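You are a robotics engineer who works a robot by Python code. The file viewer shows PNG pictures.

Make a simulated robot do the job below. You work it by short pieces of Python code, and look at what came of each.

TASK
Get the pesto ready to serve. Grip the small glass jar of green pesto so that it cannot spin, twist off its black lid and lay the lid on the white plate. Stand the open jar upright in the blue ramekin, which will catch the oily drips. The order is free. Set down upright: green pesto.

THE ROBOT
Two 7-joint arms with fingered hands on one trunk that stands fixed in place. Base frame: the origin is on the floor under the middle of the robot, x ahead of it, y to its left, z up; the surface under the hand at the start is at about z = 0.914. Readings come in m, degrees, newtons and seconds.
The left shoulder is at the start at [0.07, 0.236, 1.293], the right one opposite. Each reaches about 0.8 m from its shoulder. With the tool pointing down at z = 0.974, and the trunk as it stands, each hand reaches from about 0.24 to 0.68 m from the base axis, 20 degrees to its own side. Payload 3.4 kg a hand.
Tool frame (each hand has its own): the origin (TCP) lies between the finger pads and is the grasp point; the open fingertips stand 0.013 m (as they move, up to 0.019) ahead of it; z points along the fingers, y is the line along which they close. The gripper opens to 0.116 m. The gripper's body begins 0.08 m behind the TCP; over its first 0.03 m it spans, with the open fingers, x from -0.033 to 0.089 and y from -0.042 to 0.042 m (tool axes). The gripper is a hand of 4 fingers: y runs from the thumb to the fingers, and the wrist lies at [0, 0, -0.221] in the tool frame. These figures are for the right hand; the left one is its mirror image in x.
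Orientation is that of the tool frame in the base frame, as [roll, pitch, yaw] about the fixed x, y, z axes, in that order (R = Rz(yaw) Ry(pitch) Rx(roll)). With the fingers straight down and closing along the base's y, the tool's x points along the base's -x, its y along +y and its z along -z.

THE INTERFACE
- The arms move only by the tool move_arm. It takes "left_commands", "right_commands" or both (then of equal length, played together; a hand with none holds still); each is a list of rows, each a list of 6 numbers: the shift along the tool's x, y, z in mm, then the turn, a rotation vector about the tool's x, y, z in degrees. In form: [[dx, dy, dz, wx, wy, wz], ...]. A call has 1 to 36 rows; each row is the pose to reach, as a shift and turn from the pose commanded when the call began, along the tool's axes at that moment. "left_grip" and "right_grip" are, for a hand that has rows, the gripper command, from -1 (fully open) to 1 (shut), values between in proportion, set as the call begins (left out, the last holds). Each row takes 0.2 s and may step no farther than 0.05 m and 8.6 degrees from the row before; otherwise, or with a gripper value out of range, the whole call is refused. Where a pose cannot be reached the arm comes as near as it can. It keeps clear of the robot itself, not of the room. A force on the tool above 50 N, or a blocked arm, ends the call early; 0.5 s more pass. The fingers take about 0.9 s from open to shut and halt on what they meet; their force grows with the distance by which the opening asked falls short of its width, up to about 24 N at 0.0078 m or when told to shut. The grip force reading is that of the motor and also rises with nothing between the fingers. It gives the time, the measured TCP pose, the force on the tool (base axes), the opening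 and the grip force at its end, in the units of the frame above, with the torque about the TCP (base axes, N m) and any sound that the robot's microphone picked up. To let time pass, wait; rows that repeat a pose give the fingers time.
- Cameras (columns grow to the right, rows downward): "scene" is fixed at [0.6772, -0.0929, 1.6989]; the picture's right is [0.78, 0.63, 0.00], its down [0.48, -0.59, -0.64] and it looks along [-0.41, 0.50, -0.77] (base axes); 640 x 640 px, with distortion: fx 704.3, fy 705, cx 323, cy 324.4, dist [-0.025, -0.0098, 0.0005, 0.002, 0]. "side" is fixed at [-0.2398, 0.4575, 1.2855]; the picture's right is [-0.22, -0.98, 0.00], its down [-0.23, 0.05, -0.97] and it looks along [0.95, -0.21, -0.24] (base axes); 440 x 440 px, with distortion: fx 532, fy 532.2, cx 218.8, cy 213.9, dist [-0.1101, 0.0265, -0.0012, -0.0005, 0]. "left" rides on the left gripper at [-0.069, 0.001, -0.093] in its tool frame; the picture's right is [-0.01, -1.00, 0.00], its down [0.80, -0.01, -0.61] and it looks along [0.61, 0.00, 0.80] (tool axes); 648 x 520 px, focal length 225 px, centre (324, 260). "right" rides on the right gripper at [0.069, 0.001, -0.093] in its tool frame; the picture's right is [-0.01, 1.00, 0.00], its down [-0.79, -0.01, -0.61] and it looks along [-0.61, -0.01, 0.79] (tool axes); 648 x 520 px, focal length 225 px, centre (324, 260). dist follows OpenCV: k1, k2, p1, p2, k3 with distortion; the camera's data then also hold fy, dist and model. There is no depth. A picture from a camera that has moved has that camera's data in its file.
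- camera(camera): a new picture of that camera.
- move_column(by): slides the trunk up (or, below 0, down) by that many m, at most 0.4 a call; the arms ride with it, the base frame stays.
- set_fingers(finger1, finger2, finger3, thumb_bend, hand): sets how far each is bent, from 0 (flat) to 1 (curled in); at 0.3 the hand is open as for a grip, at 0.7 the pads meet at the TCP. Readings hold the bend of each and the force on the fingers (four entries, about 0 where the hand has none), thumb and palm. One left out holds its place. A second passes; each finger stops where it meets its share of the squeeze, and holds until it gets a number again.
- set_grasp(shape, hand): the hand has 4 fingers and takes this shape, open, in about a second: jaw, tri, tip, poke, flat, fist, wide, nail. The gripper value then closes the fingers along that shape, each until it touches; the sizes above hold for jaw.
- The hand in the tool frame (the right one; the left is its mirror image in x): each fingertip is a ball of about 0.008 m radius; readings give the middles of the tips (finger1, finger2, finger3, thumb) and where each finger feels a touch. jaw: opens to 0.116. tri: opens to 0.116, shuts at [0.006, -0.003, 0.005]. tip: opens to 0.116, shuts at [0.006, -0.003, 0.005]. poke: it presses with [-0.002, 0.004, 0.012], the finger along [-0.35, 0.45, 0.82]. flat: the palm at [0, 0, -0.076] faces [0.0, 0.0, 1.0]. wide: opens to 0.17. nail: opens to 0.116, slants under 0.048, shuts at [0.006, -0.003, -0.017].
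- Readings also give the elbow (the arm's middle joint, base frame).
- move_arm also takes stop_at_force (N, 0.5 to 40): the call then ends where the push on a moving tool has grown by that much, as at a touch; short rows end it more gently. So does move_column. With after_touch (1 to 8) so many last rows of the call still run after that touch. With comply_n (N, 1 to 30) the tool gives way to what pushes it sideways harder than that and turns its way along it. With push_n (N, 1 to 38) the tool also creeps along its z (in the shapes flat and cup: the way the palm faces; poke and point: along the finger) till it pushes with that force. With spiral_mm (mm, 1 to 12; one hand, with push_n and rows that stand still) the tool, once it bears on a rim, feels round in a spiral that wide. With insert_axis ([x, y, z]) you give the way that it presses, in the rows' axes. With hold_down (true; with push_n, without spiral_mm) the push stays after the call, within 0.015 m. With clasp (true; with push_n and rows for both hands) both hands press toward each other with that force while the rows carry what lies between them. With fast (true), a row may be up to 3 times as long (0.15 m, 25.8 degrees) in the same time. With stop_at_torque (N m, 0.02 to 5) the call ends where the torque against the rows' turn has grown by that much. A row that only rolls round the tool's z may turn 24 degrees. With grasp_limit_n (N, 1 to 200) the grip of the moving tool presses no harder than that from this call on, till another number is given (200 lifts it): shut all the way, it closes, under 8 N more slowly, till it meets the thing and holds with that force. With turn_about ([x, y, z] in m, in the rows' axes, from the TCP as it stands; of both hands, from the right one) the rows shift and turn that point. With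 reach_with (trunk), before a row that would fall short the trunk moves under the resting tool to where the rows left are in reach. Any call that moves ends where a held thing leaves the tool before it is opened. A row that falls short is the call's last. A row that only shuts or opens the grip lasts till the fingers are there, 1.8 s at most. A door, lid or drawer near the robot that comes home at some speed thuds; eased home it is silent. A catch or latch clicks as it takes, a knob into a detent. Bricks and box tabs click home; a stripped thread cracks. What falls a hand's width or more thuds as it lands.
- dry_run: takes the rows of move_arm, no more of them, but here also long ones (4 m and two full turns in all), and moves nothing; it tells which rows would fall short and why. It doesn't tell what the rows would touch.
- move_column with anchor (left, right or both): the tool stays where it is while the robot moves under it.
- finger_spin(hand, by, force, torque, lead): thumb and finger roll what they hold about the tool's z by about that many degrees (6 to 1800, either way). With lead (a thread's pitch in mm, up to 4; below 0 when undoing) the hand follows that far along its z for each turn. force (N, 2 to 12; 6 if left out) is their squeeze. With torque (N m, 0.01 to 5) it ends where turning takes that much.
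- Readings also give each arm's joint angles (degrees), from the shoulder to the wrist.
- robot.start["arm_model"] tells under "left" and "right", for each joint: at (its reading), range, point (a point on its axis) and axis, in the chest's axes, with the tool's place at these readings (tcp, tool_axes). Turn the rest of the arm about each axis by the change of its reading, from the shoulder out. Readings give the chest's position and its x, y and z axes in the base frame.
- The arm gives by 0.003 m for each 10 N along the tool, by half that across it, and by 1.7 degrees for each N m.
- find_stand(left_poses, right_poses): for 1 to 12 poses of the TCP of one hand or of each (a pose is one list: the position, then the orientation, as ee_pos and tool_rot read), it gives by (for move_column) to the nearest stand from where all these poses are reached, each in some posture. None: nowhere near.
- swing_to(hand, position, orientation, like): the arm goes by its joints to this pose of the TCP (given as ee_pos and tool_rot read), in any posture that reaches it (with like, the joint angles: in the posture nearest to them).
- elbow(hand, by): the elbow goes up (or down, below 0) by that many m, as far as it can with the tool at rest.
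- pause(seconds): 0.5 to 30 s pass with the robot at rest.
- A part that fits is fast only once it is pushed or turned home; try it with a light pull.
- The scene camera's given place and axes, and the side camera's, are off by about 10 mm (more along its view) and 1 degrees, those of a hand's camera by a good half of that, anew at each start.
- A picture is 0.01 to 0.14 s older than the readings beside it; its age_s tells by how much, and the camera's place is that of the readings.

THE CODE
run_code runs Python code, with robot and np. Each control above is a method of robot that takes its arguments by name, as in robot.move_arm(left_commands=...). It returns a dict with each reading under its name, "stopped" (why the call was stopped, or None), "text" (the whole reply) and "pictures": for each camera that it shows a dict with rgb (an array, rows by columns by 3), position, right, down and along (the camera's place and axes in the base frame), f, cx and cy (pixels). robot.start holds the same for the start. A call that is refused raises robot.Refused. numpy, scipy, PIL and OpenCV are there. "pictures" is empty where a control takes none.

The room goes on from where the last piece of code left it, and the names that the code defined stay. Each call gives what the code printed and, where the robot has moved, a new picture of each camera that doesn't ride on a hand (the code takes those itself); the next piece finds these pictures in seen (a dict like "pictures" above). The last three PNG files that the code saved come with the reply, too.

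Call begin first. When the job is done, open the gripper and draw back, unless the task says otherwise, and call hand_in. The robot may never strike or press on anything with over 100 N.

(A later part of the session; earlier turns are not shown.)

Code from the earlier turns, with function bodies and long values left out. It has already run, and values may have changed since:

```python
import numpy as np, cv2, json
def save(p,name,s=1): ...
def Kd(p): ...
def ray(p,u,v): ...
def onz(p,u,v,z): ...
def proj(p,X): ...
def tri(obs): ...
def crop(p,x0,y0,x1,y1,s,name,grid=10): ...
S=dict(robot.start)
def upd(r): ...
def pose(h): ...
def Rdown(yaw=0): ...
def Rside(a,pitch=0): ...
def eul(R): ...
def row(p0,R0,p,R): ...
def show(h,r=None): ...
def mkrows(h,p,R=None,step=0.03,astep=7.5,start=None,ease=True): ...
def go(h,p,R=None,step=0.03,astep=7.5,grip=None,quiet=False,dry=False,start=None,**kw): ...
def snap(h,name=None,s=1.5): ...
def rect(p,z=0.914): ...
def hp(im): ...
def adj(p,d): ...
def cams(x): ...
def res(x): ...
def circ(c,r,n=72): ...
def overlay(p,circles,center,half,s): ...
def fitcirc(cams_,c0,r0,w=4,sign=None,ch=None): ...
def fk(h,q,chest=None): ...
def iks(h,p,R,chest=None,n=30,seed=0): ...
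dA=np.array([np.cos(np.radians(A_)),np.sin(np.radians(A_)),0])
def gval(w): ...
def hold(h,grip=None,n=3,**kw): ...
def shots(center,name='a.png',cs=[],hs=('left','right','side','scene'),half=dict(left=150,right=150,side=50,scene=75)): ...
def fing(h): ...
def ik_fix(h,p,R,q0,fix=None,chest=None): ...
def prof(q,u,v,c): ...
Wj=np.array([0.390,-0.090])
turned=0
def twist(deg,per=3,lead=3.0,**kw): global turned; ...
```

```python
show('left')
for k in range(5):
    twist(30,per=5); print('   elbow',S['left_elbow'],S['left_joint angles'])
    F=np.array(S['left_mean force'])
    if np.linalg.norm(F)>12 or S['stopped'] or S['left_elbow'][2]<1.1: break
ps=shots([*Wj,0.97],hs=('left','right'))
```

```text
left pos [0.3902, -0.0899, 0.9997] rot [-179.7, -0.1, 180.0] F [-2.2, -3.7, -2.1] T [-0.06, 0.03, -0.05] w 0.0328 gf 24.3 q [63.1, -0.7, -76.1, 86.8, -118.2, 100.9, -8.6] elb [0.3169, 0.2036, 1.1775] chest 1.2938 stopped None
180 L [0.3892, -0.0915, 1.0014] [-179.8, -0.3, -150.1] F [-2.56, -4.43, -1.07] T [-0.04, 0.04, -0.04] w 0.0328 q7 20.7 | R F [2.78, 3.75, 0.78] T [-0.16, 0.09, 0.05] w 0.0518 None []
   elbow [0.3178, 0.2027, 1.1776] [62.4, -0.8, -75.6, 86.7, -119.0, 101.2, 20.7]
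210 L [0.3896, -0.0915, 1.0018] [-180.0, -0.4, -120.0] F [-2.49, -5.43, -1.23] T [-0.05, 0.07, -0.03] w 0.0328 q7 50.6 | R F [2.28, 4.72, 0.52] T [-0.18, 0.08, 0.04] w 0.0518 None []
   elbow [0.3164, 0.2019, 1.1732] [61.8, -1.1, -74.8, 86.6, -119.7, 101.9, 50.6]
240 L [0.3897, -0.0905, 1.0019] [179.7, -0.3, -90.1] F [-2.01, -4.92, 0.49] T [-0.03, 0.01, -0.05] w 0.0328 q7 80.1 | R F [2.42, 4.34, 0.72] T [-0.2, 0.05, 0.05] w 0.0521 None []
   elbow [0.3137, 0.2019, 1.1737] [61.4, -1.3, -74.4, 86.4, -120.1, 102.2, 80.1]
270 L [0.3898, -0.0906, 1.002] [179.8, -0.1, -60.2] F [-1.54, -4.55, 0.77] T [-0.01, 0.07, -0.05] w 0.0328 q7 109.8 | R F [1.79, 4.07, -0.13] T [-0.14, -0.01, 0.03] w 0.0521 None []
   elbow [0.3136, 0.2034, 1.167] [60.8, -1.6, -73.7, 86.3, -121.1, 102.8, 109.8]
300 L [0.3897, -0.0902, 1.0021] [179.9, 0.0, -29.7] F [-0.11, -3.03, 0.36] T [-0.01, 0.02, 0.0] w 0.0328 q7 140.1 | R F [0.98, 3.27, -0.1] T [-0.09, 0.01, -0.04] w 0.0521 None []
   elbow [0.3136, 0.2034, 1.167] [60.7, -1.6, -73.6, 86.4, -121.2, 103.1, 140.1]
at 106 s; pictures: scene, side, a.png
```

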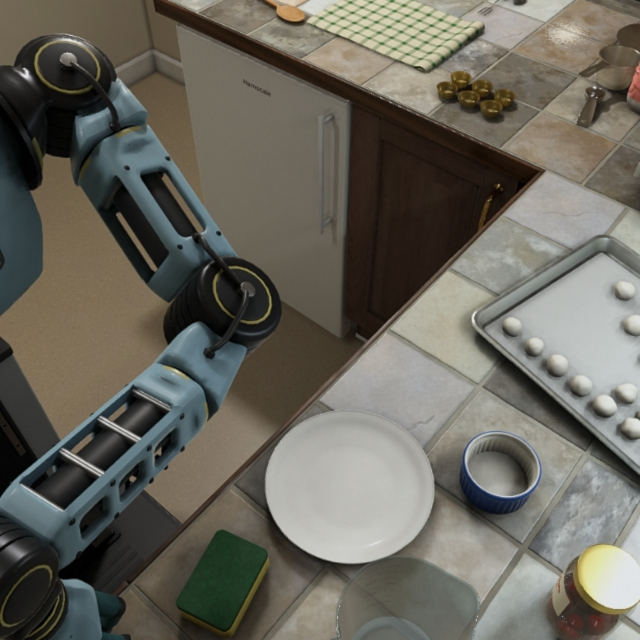

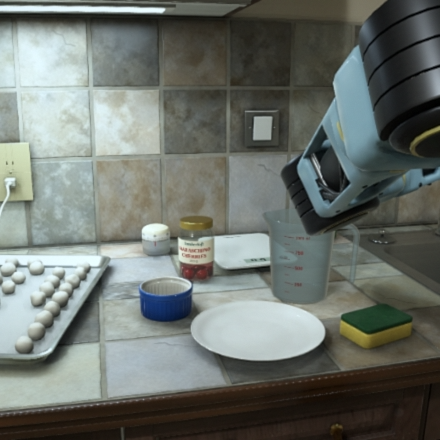

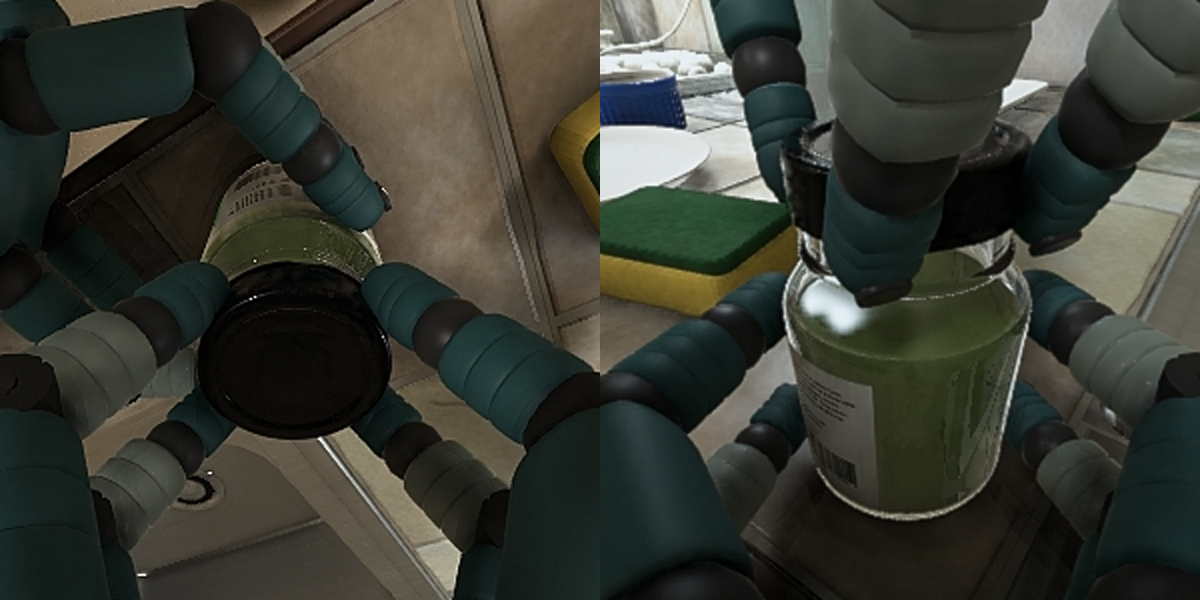

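```python
twist(20,per=5)
rows=[[0,0,-1.0*(i+1),0,0,0] for i in range(12)]
r=upd(robot.move_arm(left_commands=rows,stop_at_force=4)); show('left'); show('right')
upd(robot.pause(seconds=0.5)); print(S['left_mean force'],S['right_mean force'])
ps=shots([*Wj,0.98],hs=('left','right'))
```

```text
320 L [0.3898, -0.09, 1.002] [179.8, 0.0, -10.0] F [-0.42, -2.97, 0.6] T [-0.03, 0.04, 0.02] w 0.0328 q7 158.9 | R F [0.91, 3.16, 0.07] T [-0.02, 0.06, -0.01] w 0.0521 None []
left pos [0.3891, -0.0903, 1.0138] rot [179.8, 0.0, -10.1] F [0.2, -0.7, 0.5] T [-0.03, -0.01, 0.0] w 0.0328 gf 24.3 q [59.5, -2.4, -70.4, 87.2, -122.9, 106.2, 159.3] elb [0.3115, 0.1985, 1.1654] chest 1.2951 stopped None
right pos [0.3875, -0.0934, 0.9496] rot [-179.4, -85.7, 34.7] F [0.9, 0.5, 0.4] T [-0.01, 0.05, 0.02] w 0.0519 gf 23.7 q [-25.2, 41.9, -33.5, 115.7, -131.3, -17.4, -120.3] elb [-0.0034, -0.411, 1.0923] chest 1.2951 stopped None
[-0.14, 0.09, -0.02] [0.34, 0.47, -0.15]
at 111 s; pictures: scene, side, a.png
```

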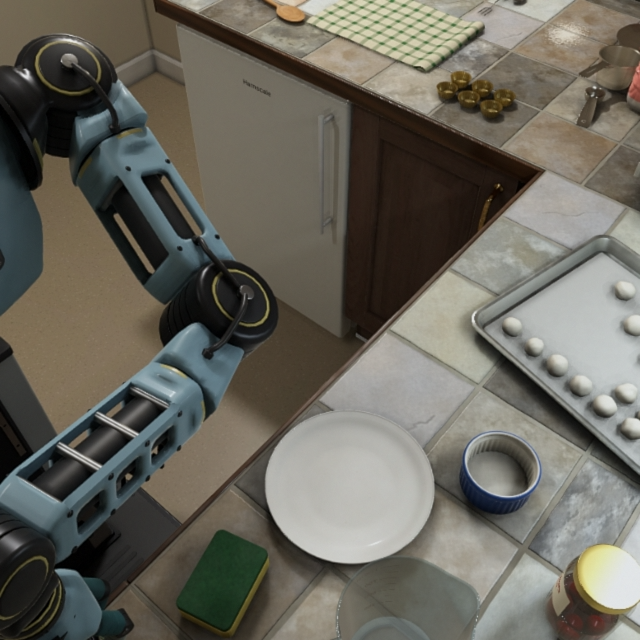

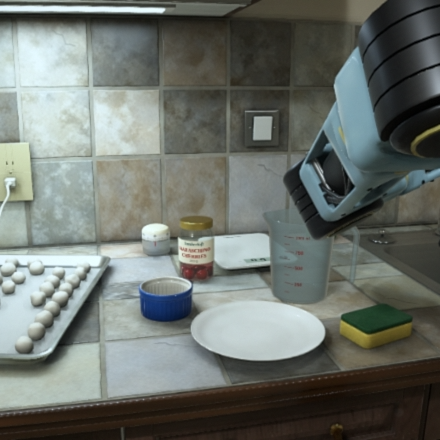

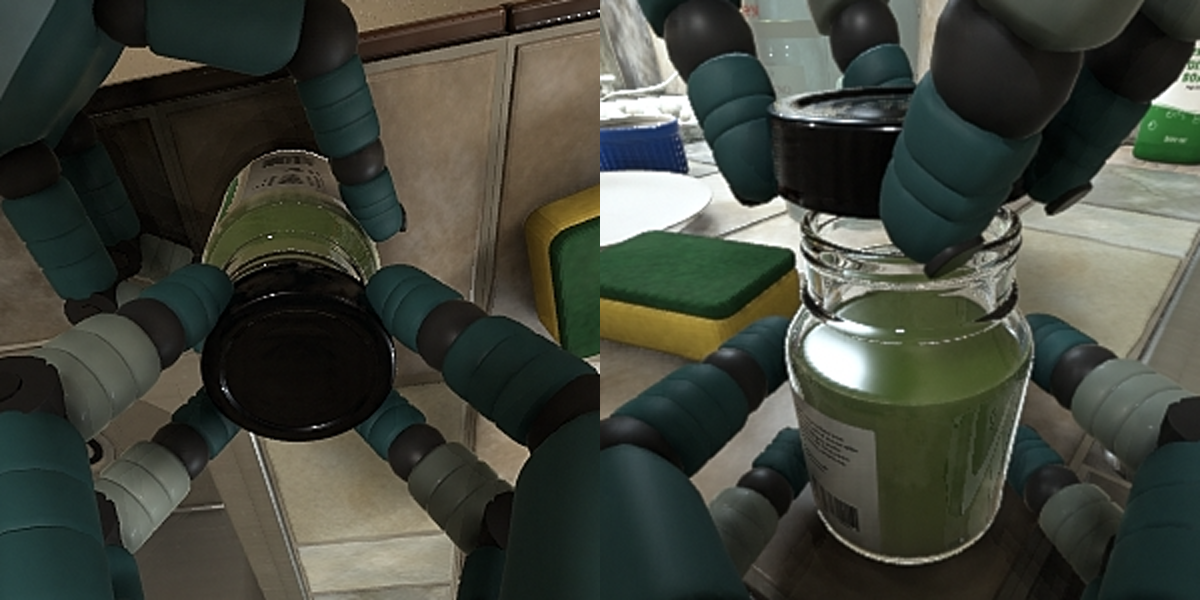

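```python
go('left',[0.3895,-0.09,1.03],Rdown(170),step=0.01)
upd(robot.elbow(hand='left',by=0.08)); show('left')
go('left',[0.3895,-0.09,1.07],Rdown(150),step=0.015)
pr_=snap('right','r.png')
PC=np.array([0.448,0.238])
r=go('left',[*PC,1.05],Rdown(90),dry=True)
if 'every row' in r['text']:
    go('left',[*PC,1.05],Rdown(90),step=0.025)
    ps=shots([*PC,0.94],hs=('left','side'),cs=[([*PC,0.9338],0.1012),([*PC,0.919],0.0245)])
```

```text
left pos [0.3906, -0.0892, 1.0298] rot [179.9, -0.1, -10.1] F [-0.1, -0.7, -0.6] T [0.0, -0.01, -0.03] w 0.0328 gf 24.1 q [60.9, -2.8, -69.2, 87.7, -121.8, 108.1, 159.8] elb [0.3123, 0.1941, 1.1707] chest 1.2951 stopped None
left pos [0.3906, -0.0896, 1.03] rot [-179.8, -0.3, -10.1] F [0.2, -0.5, -0.1] T [0.0, 0.0, -0.02] w 0.0328 gf 23.7 q [81.0, 0.9, -88.5, 87.7, -99.4, 91.1, 166.6] elb [0.3429, 0.2101, 1.2528] chest 1.2926 stopped None
left pos [0.3889, -0.0883, 1.0702] rot [179.8, 0.2, -29.6] F [0.0, 1.2, -0.5] T [0.01, 0.01, -0.01] w 0.0328 gf 24.4 q [84.8, 1.2, -85.3, 88.6, -95.1, 94.4, 147.2] elb [0.3428, 0.2117, 1.2709] chest 1.2927 stopped None
every row is in reach
left fingertips at the last pose, as now bent (base frame): [[0.427, 0.255, 1.044], [0.428, 0.217, 1.044], [0.472, 0.217, 1.044], [0.474, 0.255, 1.044]]
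left pos [0.4486, 0.2367, 1.0505] rot [-180.0, -0.3, -90.1] F [-0.3, -0.4, 0.3] T [0.01, 0.01, -0.03] w 0.0328 gf 24.2 q [84.1, 59.1, -87.0, 110.4, -93.4, 88.9, 51.1] elb [0.2309, 0.4562, 1.2782] chest 1.2952 stopped None
at 119 s; pictures: scene, side, r.png, a.png
```

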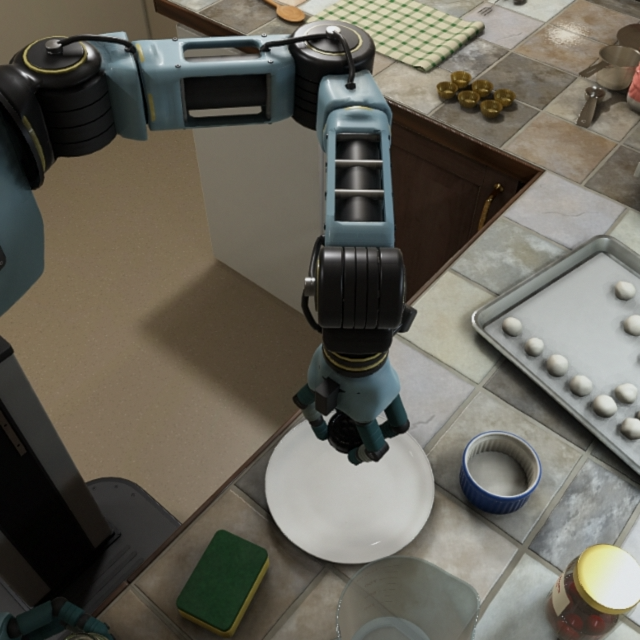

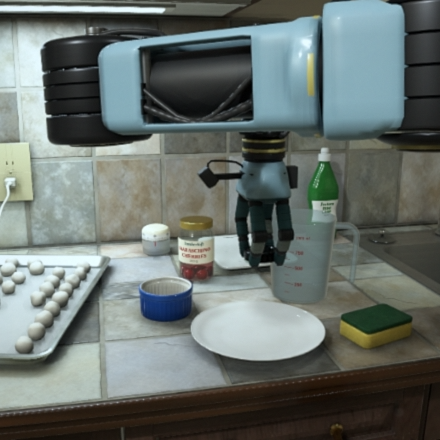

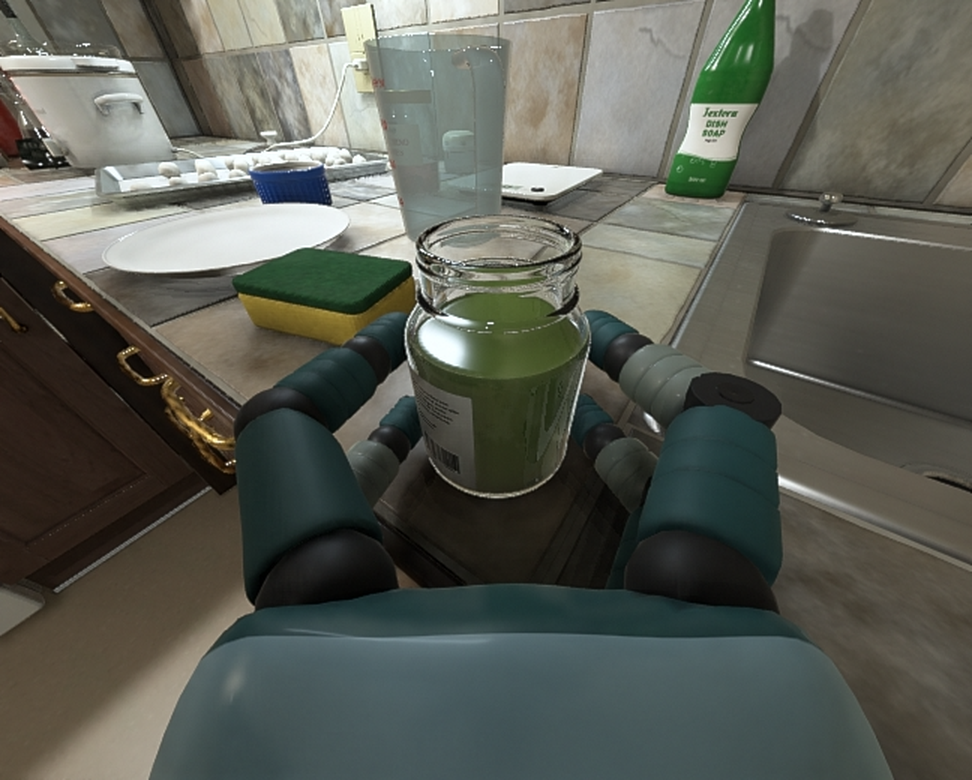

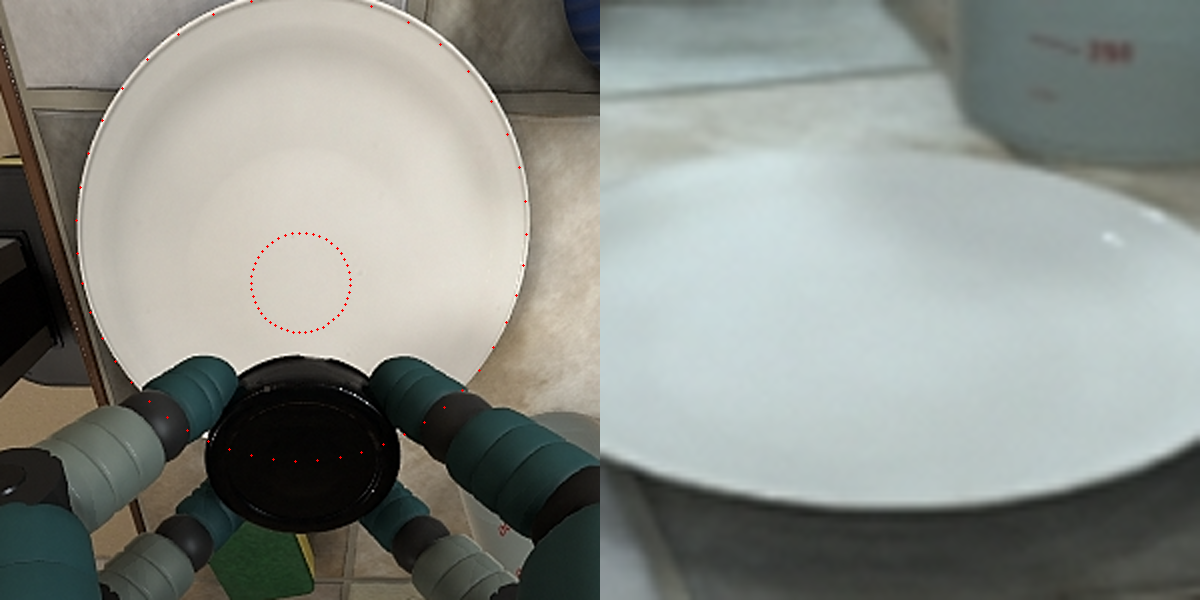

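```python
go('left',[*PC,0.948],Rdown(90),step=0.02)
go('left',[*PC,0.922],Rdown(90),step=0.0015,stop_at_force=2.5)
upd(robot.pause(seconds=0.5)); fing('left')
ps=shots([*PC,0.93],hs=('left','side'))
```

```text
left pos [0.4485, 0.2381, 0.9464] rot [-179.9, 0.1, -90.1] F [0.1, 0.2, 0.3] T [0.03, -0.01, 0.02] w 0.0328 gf 23.8 q [73.4, 56.3, -92.3, 105.2, -103.6, 77.0, 50.6] elb [0.2379, 0.4489, 1.2441] chest 1.2952 stopped None
left pos [0.4496, 0.2389, 0.9342] rot [-179.9, 0.1, -90.1] F [-0.5, -0.6, 0.6] T [-0.01, 0.0, 0.01] w 0.0328 gf 23.9 q [72.1, 55.6, -92.8, 103.9, -104.7, 75.5, 50.4] elb [0.2409, 0.446, 1.2383] chest 1.2951 stopped stopped in row 14 (left hand): the force on the tool changed by as much as was asked; the commanded pose now lies on the row's line, as far along as the tool got
clock: 124.9
left_ee_pos: [0.4493, 0.2392, 0.9343]
left_tool_rot: [-179.8, 0.1, -90.1]
left_contact_force: [-0.8, 0.0, -1.0]
left_mean force: [-0.28, 0.09, 0.13]
left_wrist_torque: [-0.03, 0.01, 0.0]
left_width: 0.0328
left_grasp_force: 24.8
left_shape: jaw
left_bend: [0.6, 0.61, 0.61, 0.58]
left_finger forces: [27.7, 25.4, 27.6, 0.0, 25.2, 0.0]
left_fingertips: [[-0.0192, 0.0232, 0.0041], [0.0188, 0.021, 0.0036], [0.0191, -0.0218, 0.004], [-0.0199, -0.0237, 0.0036]]
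left_touch: [[-0.0157, 0.0205, 0.0038], [0.0161, 0.0179, 0.004], [0.0158, -0.0179, 0.0041], [-0.0161, -0.0207, 0.0044]]
left_joint angles: [72.1, 55.7, -92.8, 104.0, -104.7, 75.5, 50.4]
left_elbow: [0.2391, 0.4437, 1.2387]
at 125 s; pictures: scene, side, a.png
```

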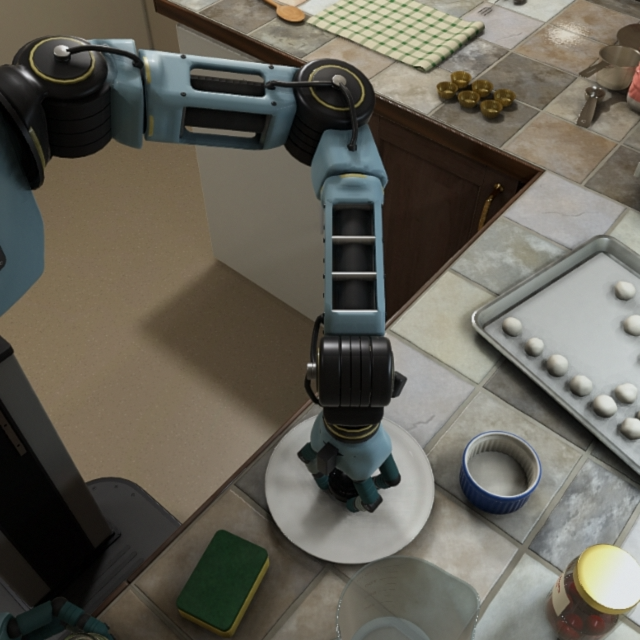

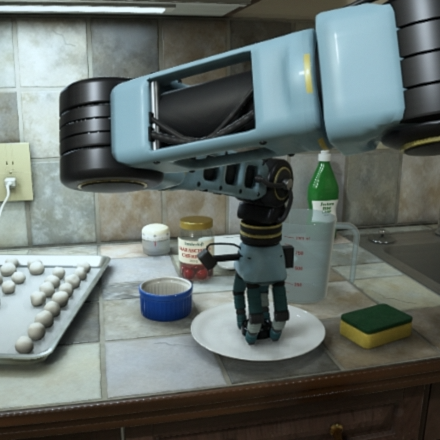

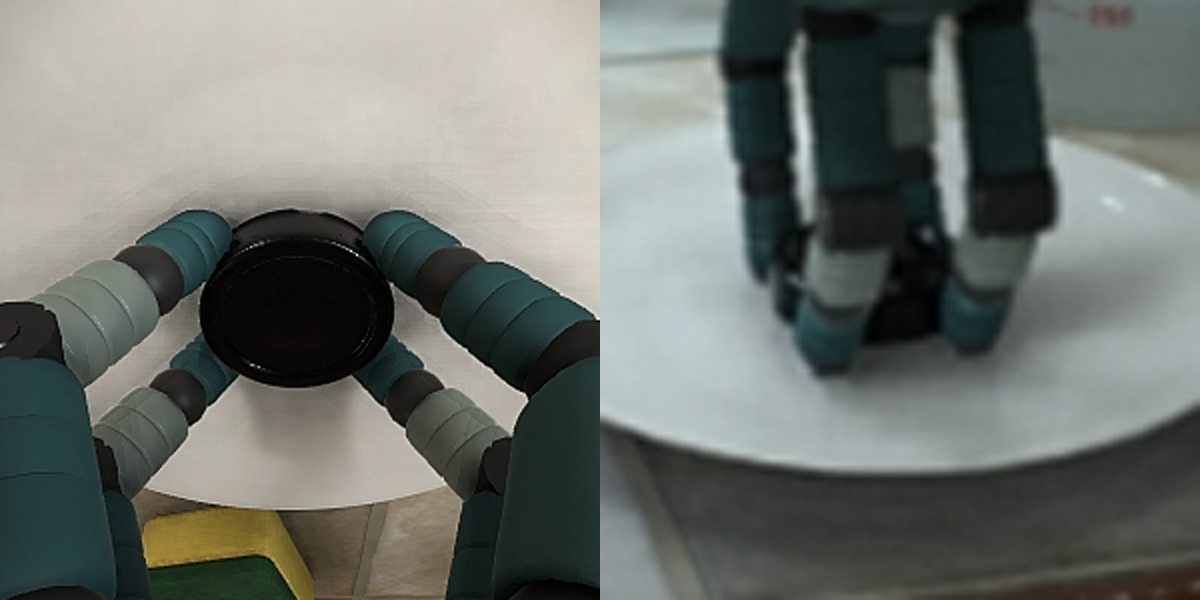

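```python
r=upd(robot.move_arm(left_commands=[[0,0,0.5*(i+1),0,0,0] for i in range(8)],stop_at_force=3)); show('left')
if r['stopped']:
    upd(robot.move_arm(left_commands=[[0,0,-0.5,0,0,0]]*2))
    hold('left',gval(0.052),n=5); fing('left')
    go('left',[*PC,0.96],Rdown(90),step=0.006)
    go('left',[*PC,1.07],Rdown(90),step=0.025)
    ps=shots([*PC,0.93],hs=('left','side'))
```

```text
left pos [0.4492, 0.2391, 0.9342] rot [-179.9, 0.1, -90.1] F [0.1, 0.6, -0.5] T [0.0, 0.0, -0.06] w 0.0328 gf 24.1 q [72.0, 55.7, -92.7, 104.0, -104.7, 75.5, 50.4] elb [0.2423, 0.446, 1.2381] chest 1.2951 stopped stopped in row 5 (left hand): the force on the tool changed by as much as was asked; the commanded pose now lies on the row's line, as far along as the tool got
clock: 129.8
left_ee_pos: [0.4496, 0.2379, 0.9337]
left_tool_rot: [-179.8, 0.1, -90.1]
left_contact_force: [-0.4, -0.4, -0.8]
left_mean force: [0.08, -0.11, -0.12]
left_wrist_torque: [0.03, 0.02, 0.0]
left_width: 0.053
left_grasp_force: 0.0
left_shape: jaw
left_bend: [0.52, 0.52, 0.52, 0.51]
left_finger forces: [0.0, 0.0, 0.0, 0.0, 0.1, 0.0]
left_fingertips: [[-0.0187, 0.0337, 0.004], [0.0193, 0.033, 0.0037], [0.019, -0.0343, 0.0042], [-0.0191, -0.0351, 0.0037]]
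left_joint angles: [72.1, 55.4, -92.6, 103.9, -104.7, 75.7, 50.5]
left_elbow: [0.241, 0.4439, 1.2363]
left joints allow a turn about the tool's z of: [220.0, -120.0]
left pos [0.4486, 0.2375, 0.9599] rot [179.6, 0.1, -90.1] F [-0.3, 0.4, 0.3] T [-0.03, -0.01, 0.02] w 0.053 gf 0.1 q [74.3, 56.5, -90.9, 105.9, -102.2, 79.3, 50.5] elb [0.2384, 0.4492, 1.247] chest 1.2952 stopped None
left pos [0.4458, 0.2384, 1.0707] rot [-179.9, 0.0, -90.1] F [-0.8, 0.4, 0.2] T [-0.01, 0.02, 0.0] w 0.053 gf 0.0 q [83.5, 59.5, -82.8, 111.4, -92.7, 92.6, 51.5] elb [0.2326, 0.4571, 1.2779] chest 1.2952 stopped None
at 134 s; pictures: scene, side, a.png
```

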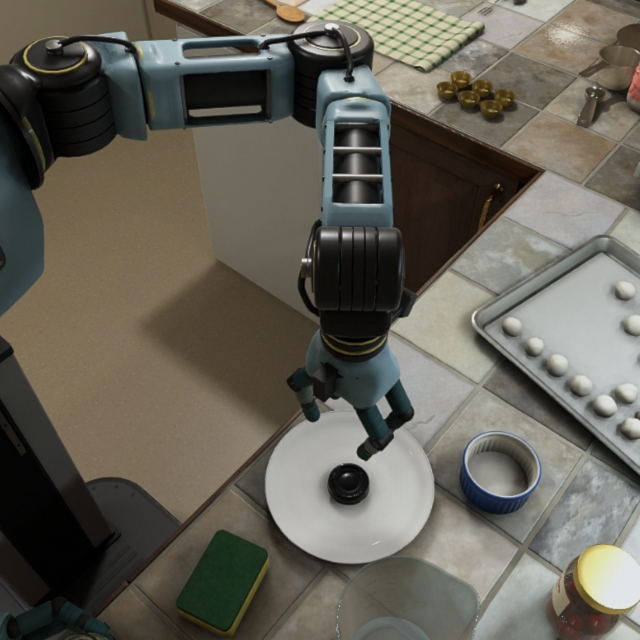

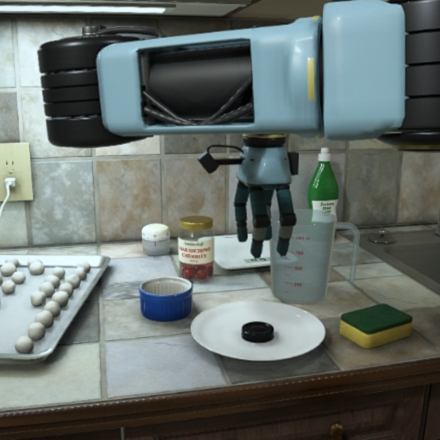

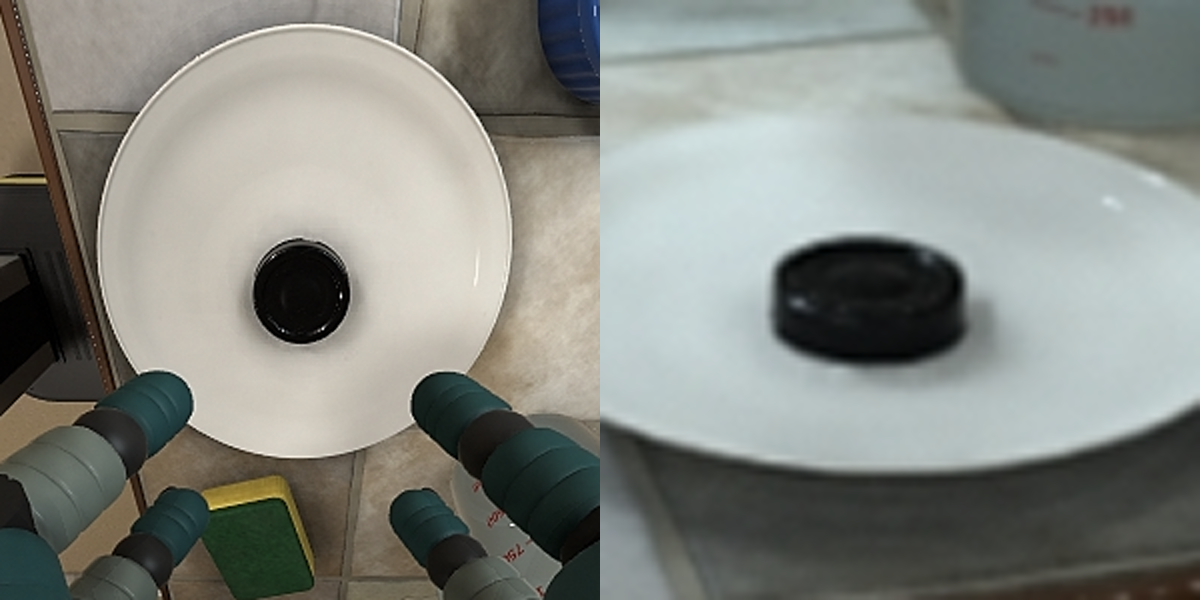

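```python
go('left',[*Wj,1.06],Rdown(0),step=0.025,grip=gval(0.06))
Wj2=np.array([0.3897,-0.0905])
cs=[([*Wj2,0.916],0.0285),([*Wj2,0.971],0.0285),([*Wj2,0.984],0.0215),([*Wj2,0.999],0.0215)]
ps=shots([*Wj2,0.98],hs=('left','right'),cs=cs,half=dict(left=75,right=100))
```

```text
left pos [0.3912, -0.0904, 1.0607] rot [180.0, 0.1, -179.7] F [0.5, 0.6, -0.8] T [0.02, -0.03, 0.03] w 0.0587 gf 0.0 q [85.2, 0.9, -87.9, 87.9, -95.1, 91.7, -3.0] elb [0.3436, 0.212, 1.2735] chest 1.2969 stopped None
at 138 s; pictures: scene, side, a.png
```

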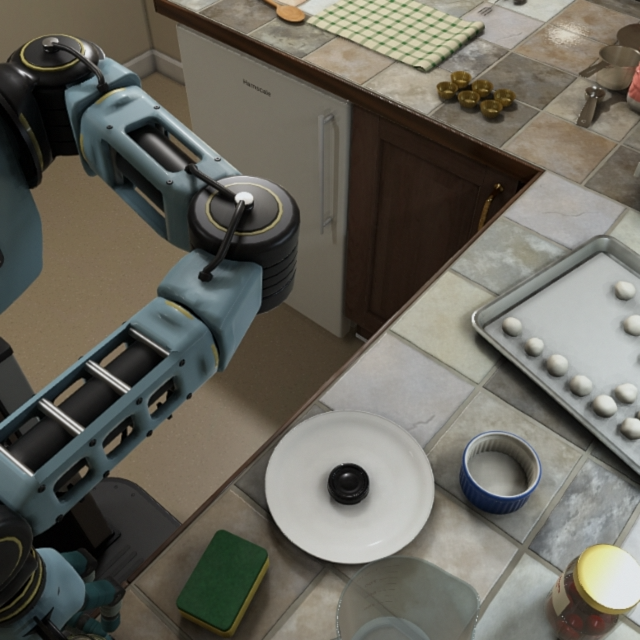

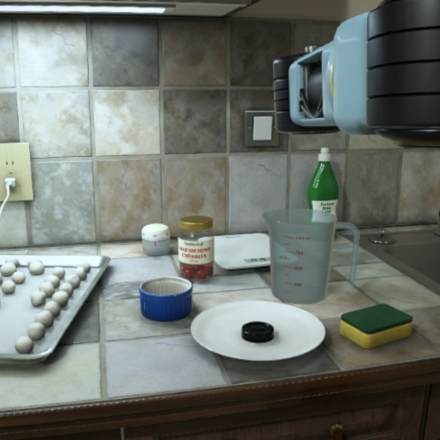

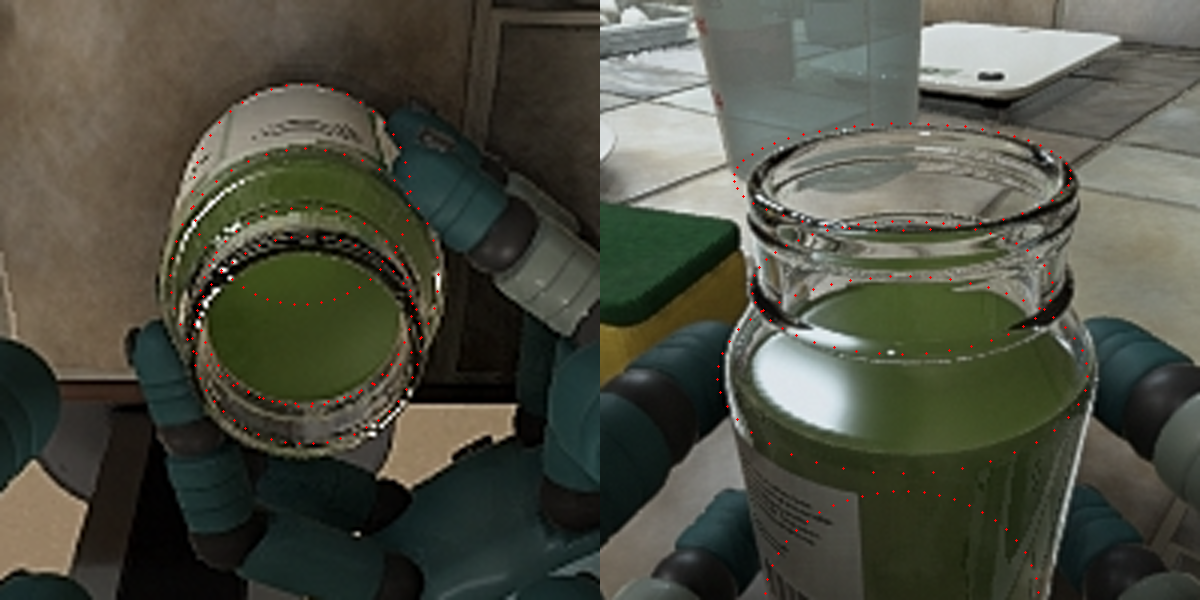

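```python
Wj2=np.array([0.3898,-0.0912])
go('left',[*Wj2,1.02],Rdown(0),step=0.015)
r=go('left',[*Wj2,0.9965],Rdown(0),step=0.005,stop_at_force=4)
if not r['stopped']:
    hold('left',gval(0.04),n=3)
    hold('left',1.0,n=7)
    upd(robot.pause(seconds=0.8)); fing('left'); print(S['right_mean force'])
ps=shots([*Wj2,0.98],hs=('left','right'))
```

```text
left pos [0.3898, -0.0917, 1.0187] rot [179.8, 0.0, 179.7] F [0.0, -0.8, -0.6] T [0.02, -0.04, 0.01] w 0.0587 gf 0.0 q [81.8, 0.5, -91.7, 86.7, -98.2, 87.9, -3.8] elb [0.3389, 0.2112, 1.2551] chest 1.2969 stopped None
left pos [0.3913, -0.091, 0.9962] rot [-179.9, 0.2, -179.8] F [0.6, 0.3, 0.3] T [-0.01, -0.01, -0.01] w 0.0587 gf 0.0 q [79.8, 0.6, -93.6, 86.1, -100.2, 85.4, -3.6] elb [0.3392, 0.2107, 1.2454] chest 1.2969 stopped None
clock: 147.3
left_ee_pos: [0.391, -0.0913, 0.9964]
left_tool_rot: [-179.9, 0.1, 180.0]
left_contact_force: [-0.2, -0.6, 0.6]
left_mean force: [-0.7, -0.98, 0.13]
left_wrist_torque: [0.02, 0.02, -0.15]
left_width: 0.0233
left_grasp_force: 23.7
left_shape: jaw
left_bend: [0.64, 0.62, 0.61, 0.63]
left_finger forces: [22.1, 24.4, 21.2, 0.1, 23.3, 0.0]
left_fingertips: [[-0.0189, 0.0173, 0.0038], [0.019, 0.0202, 0.0042], [0.0187, -0.0211, 0.0038], [-0.02, -0.0154, 0.0036]]
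left_touch: [[-0.0154, 0.015, 0.005], [0.0165, 0.0171, 0.004], [0.0148, -0.0178, 0.0035], [-0.0164, -0.0132, 0.0043]]
left_joint angles: [79.8, 0.5, -93.7, 86.0, -100.2, 85.5, -3.9]
left_elbow: [0.3392, 0.2107, 1.2454]
[0.58, 0.55, -0.04]
at 147 s; pictures: scene, side, a.png
```

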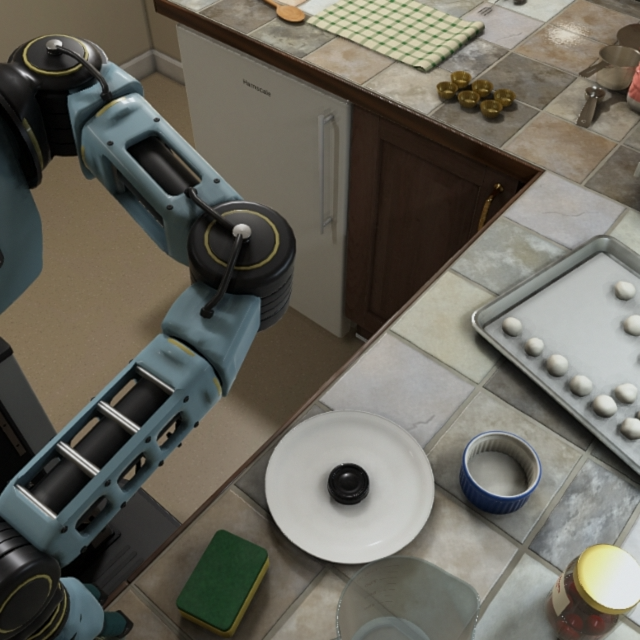

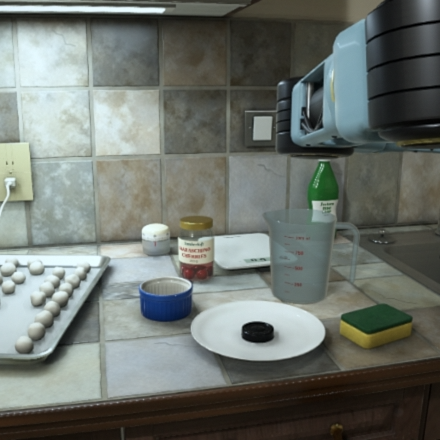

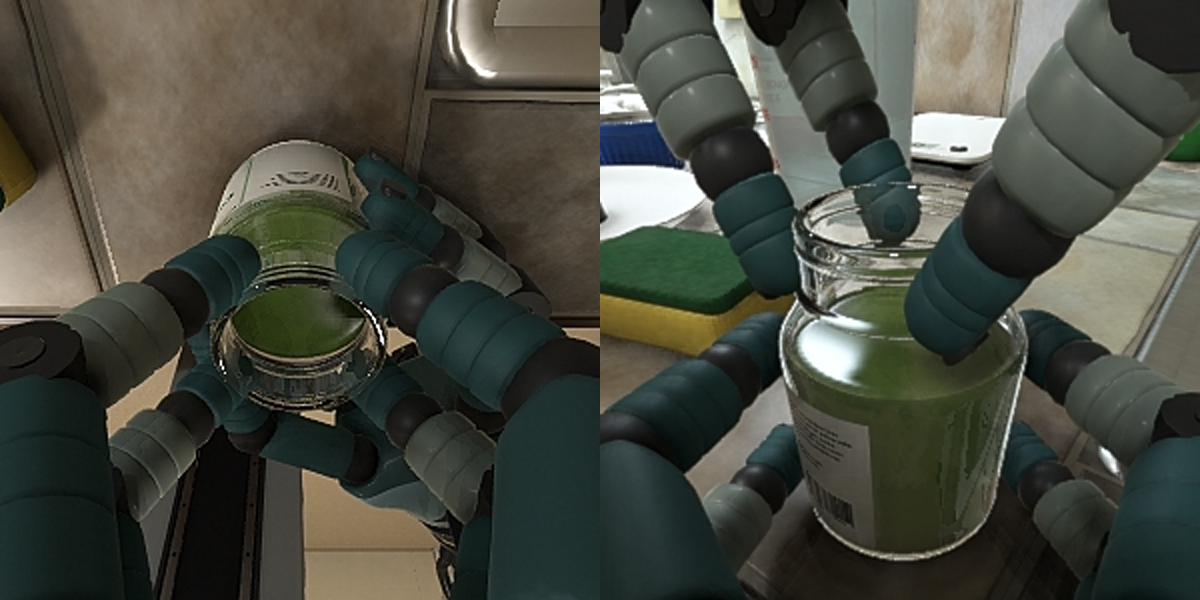

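```python
hold('left',gval(0.045),n=4)
upd(robot.move_arm(left_commands=[[1.1,0,0,0,0,0],[2.1,0,0,0,0,0],[2.1,0,0,0,0,0]])); show('left')
hold('left',1.0,n=8)
upd(robot.pause(seconds=0.8)); fing('left'); print(S['right_mean force'])
ps=shots([*Wj2,0.98],hs=('left','right'))
```

```text
left pos [0.3894, -0.0912, 0.9965] rot [-180.0, 0.1, -179.8] F [-0.4, -0.4, -0.5] T [0.0, 0.01, 0.03] w 0.0462 gf 0.1 q [79.8, 0.6, -93.7, 86.4, -100.2, 85.4, -3.2] elb [0.3407, 0.2112, 1.2456] chest 1.2969 stopped None
clock: 153.9
left_ee_pos: [0.3893, -0.0913, 0.996]
left_tool_rot: [-179.9, 0.1, 180.0]
left_contact_force: [-0.3, 0.4, -0.5]
left_mean force: [-0.12, -0.97, 0.33]
left_wrist_torque: [0.05, 0.07, -0.13]
left_width: 0.0261
left_grasp_force: 24.0
left_shape: jaw
left_bend: [0.62, 0.63, 0.62, 0.61]
left_finger forces: [21.0, 22.4, 20.4, 0.1, 21.2, 0.0]
left_fingertips: [[-0.0194, 0.0198, 0.0035], [0.0191, 0.0197, 0.0038], [0.019, -0.0197, 0.0041], [-0.0201, -0.0189, 0.0025]]
left_touch: [[-0.0149, 0.0167, 0.0068], [0.0149, 0.0154, 0.0047], [0.0143, -0.0169, 0.0056], [-0.0171, -0.0143, 0.0023]]
left_joint angles: [79.7, 0.6, -93.7, 86.3, -100.2, 85.4, -3.5]
left_elbow: [0.3373, 0.2137, 1.2475]
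[0.46, 1.06, -0.4]
at 154 s; pictures: scene, side, a.png
```

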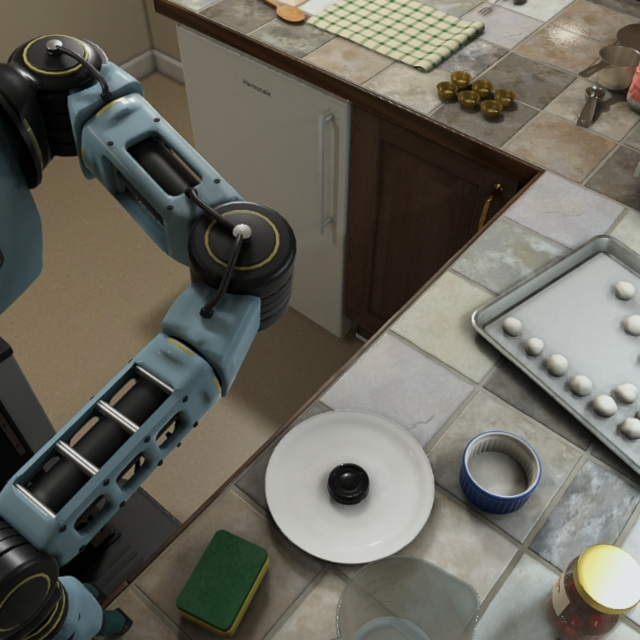

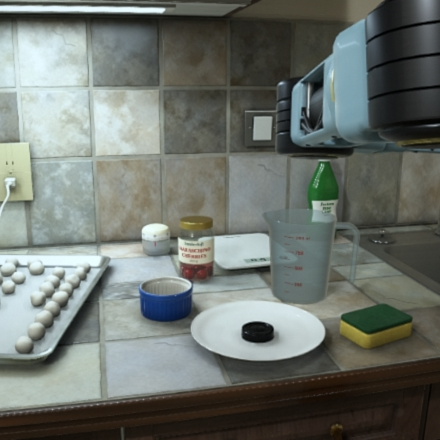

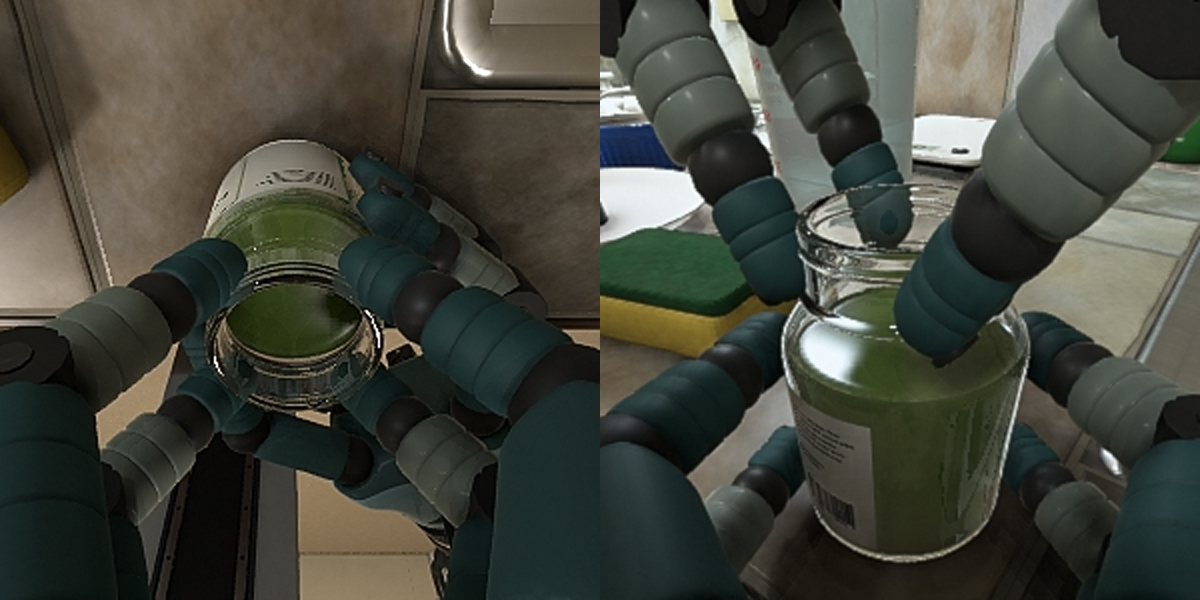

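```python
hold('right',gval(0.095),n=6)
pR,RR=pose('right')
go('right',pR-0.06*dA+[0,0,0.003],RR,step=0.008,stop_at_force=5)
go('right',np.r_[Wj,0.965]-0.115*dA,RR,step=0.015)
pL,RL=pose('left')
go('left',pL+[0,0,0.012],Rdown(0),step=0.003)
upd(robot.pause(seconds=1.0)); fing('left')
ps=shots([*Wj2,0.97],hs=('left','right'))
go('left',[0.45,0.24,1.08],Rdown(45),dry=True)
go('left',[0.582,0.358,1.08],Rdown(90),dry=True)
```

```text
right pos [0.338, -0.1266, 0.9525] rot [179.9, -85.8, 35.2] F [0.6, -0.3, 0.5] T [-0.01, -0.05, 0.01] w 0.0948 gf 0.1 q [-35.6, 51.9, -31.5, 119.8, -131.7, -27.6, -118.4] elb [-0.0135, -0.4403, 1.1374] chest 1.2969 stopped None
right pos [0.2959, -0.1566, 0.9646] rot [-178.8, -85.5, 34.0] F [0.0, 0.1, 0.1] T [-0.03, 0.01, 0.01] w 0.0948 gf 0.1 q [-48.2, 61.3, -26.8, 124.3, -130.2, -37.0, -118.9] elb [-0.0195, -0.469, 1.1834] chest 1.2969 stopped None
left pos [0.3891, -0.09, 1.0089] rot [-179.9, 0.2, -179.8] F [-0.5, -0.4, -3.4] T [0.02, 0.01, -0.04] w 0.0263 gf 23.6 q [80.8, 1.1, -92.7, 87.4, -99.3, 86.6, -3.0] elb [0.3411, 0.2121, 1.2512] chest 1.2969 stopped None
clock: 164.7
left_ee_pos: [0.3891, -0.09, 1.0088]
left_tool_rot: [-179.9, 0.1, -179.8]
left_contact_force: [0.0, 0.6, -3.7]
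left_mean force: [-0.21, 0.21, -2.63]
left_wrist_torque: [0.03, 0.0, 0.03]
left_width: 0.0263
left_grasp_force: 23.3
left_shape: jaw
left_bend: [0.63, 0.63, 0.62, 0.61]
left_finger forces: [24.0, 25.4, 23.9, 0.1, 27.5, 0.1]
left_fingertips: [[-0.0187, 0.0191, 0.0022], [0.0185, 0.0174, 0.0045], [0.0188, -0.0202, 0.0034], [-0.0198, -0.0189, 0.004]]
left_touch: [[-0.0158, 0.0172, 0.0066], [0.015, 0.0156, 0.0041], [0.0158, -0.018, 0.0051], [-0.0157, -0.015, 0.0041]]
left_joint angles: [80.8, 1.1, -92.7, 87.4, -99.3, 86.6, -3.0]
left_elbow: [0.3411, 0.2121, 1.2512]
every row is in reach
left fingertips at the last pose, as now bent (base frame): [[0.451, 0.266, 1.076], [0.424, 0.238, 1.075], [0.451, 0.211, 1.075], [0.477, 0.24, 1.075]]
every row is in reach
left fingertips at the last pose, as now bent (base frame): [[0.564, 0.376, 1.076], [0.565, 0.338, 1.075], [0.603, 0.338, 1.075], [0.601, 0.376, 1.075]]
at 165 s; pictures: scene, side, a.png
```

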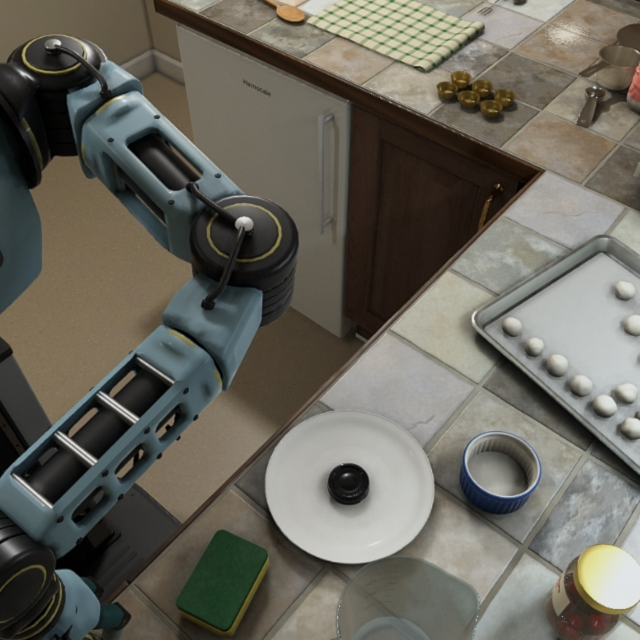

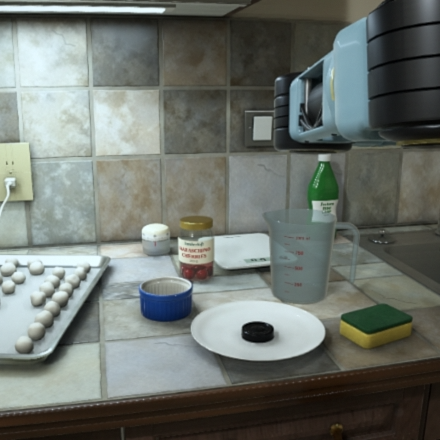

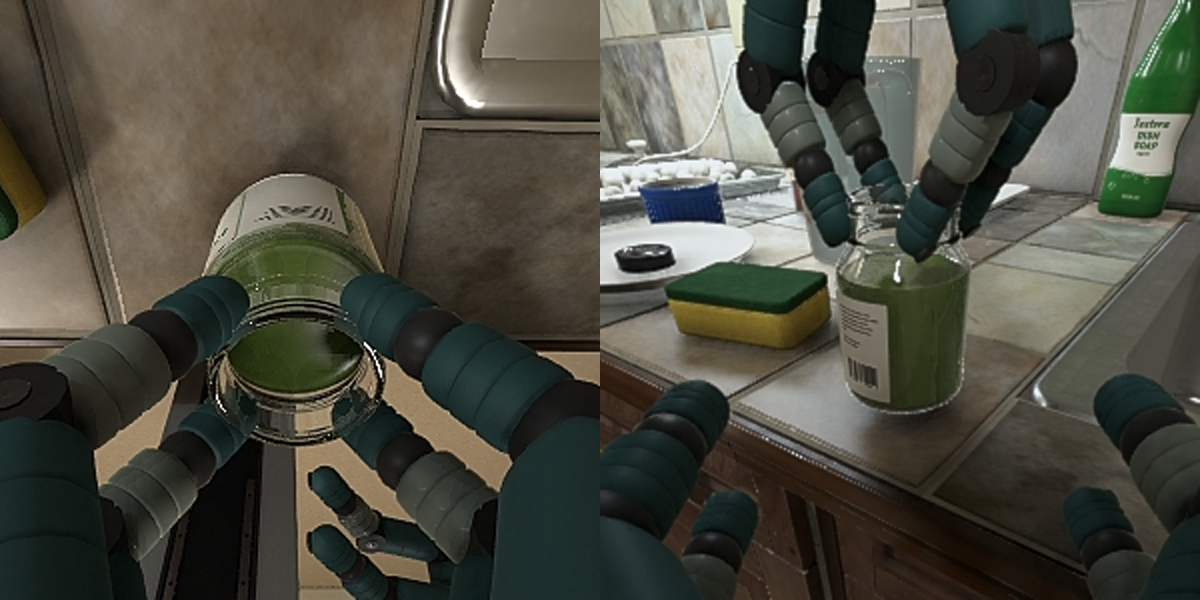

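```python
go('left',[0.39,-0.09,1.07],Rdown(0),step=0.01)
go('left',[0.43,0.24,1.07],Rdown(45),step=0.015)
RC=np.array([0.5818,0.3577])
if not S['stopped']:
    go('left',[*RC,1.065],Rdown(90),step=0.012)
upd(robot.pause(seconds=0.6)); fing('left')
tl,_=pose('left')
ps=shots([*RC,0.98],hs=('left','side','scene'),cs=[([*RC,0.9593],0.0424),([*tl[:2],tl[2]-0.080],0.0285)],half=dict(left=150,side=60,scene=100))
```

```text
left pos [0.3891, -0.0904, 1.0679] rot [179.7, -0.1, 179.8] F [0.4, -0.1, -2.9] T [0.01, 0.01, 0.04] w 0.0262 gf 23.8 q [86.2, 1.0, -87.3, 88.0, -93.8, 92.6, -3.2] elb [0.3429, 0.2108, 1.2828] chest 1.2969 stopped None
left pos [0.4298, 0.2414, 1.0692] rot [-179.9, -0.3, -135.1] F [-0.7, -0.1, -3.6] T [0.05, -0.03, -0.03] w 0.0257 gf 24.1 q [82.6, 62.2, -82.5, 115.2, -92.4, 92.1, 7.6] elb [0.2199, 0.4636, 1.2818] chest 1.2975 stopped None
left pos [0.5817, 0.3577, 1.0649] rot [-179.9, 0.2, -89.9] F [-0.7, -0.9, -3.1] T [0.01, -0.03, 0.01] w 0.0261 gf 24.2 q [86.9, 46.4, -85.3, 62.9, -93.3, 91.1, 16.5] elb [0.2804, 0.4127, 1.283] chest 1.2902 stopped None
clock: 178.5
left_ee_pos: [0.5815, 0.358, 1.0651]
left_tool_rot: [-179.9, 0.2, -89.9]
left_contact_force: [-1.0, 0.4, -3.4]
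left_mean force: [-0.23, 0.0, -2.83]
left_wrist_torque: [0.01, 0.02, -0.01]
left_width: 0.0261
left_grasp_force: 23.9
left_shape: jaw
left_bend: [0.63, 0.63, 0.62, 0.61]
left_finger forces: [25.6, 27.4, 27.0, 0.1, 29.4, 0.0]
left_fingertips: [[-0.0193, 0.0183, 0.003], [0.0185, 0.0174, 0.0045], [0.0188, -0.0202, 0.0034], [-0.0193, -0.0184, 0.0034]]
left_touch: [[-0.0145, 0.0164, 0.0046], [0.0145, 0.0152, 0.005], [0.0152, -0.0164, 0.0047], [-0.0159, -0.0157, 0.0042]]
left_joint angles: [86.9, 46.5, -85.3, 63.1, -93.3, 91.1, 16.6]
left_elbow: [0.2791, 0.4158, 1.2846]
at 179 s; pictures: scene, side, a.png
```

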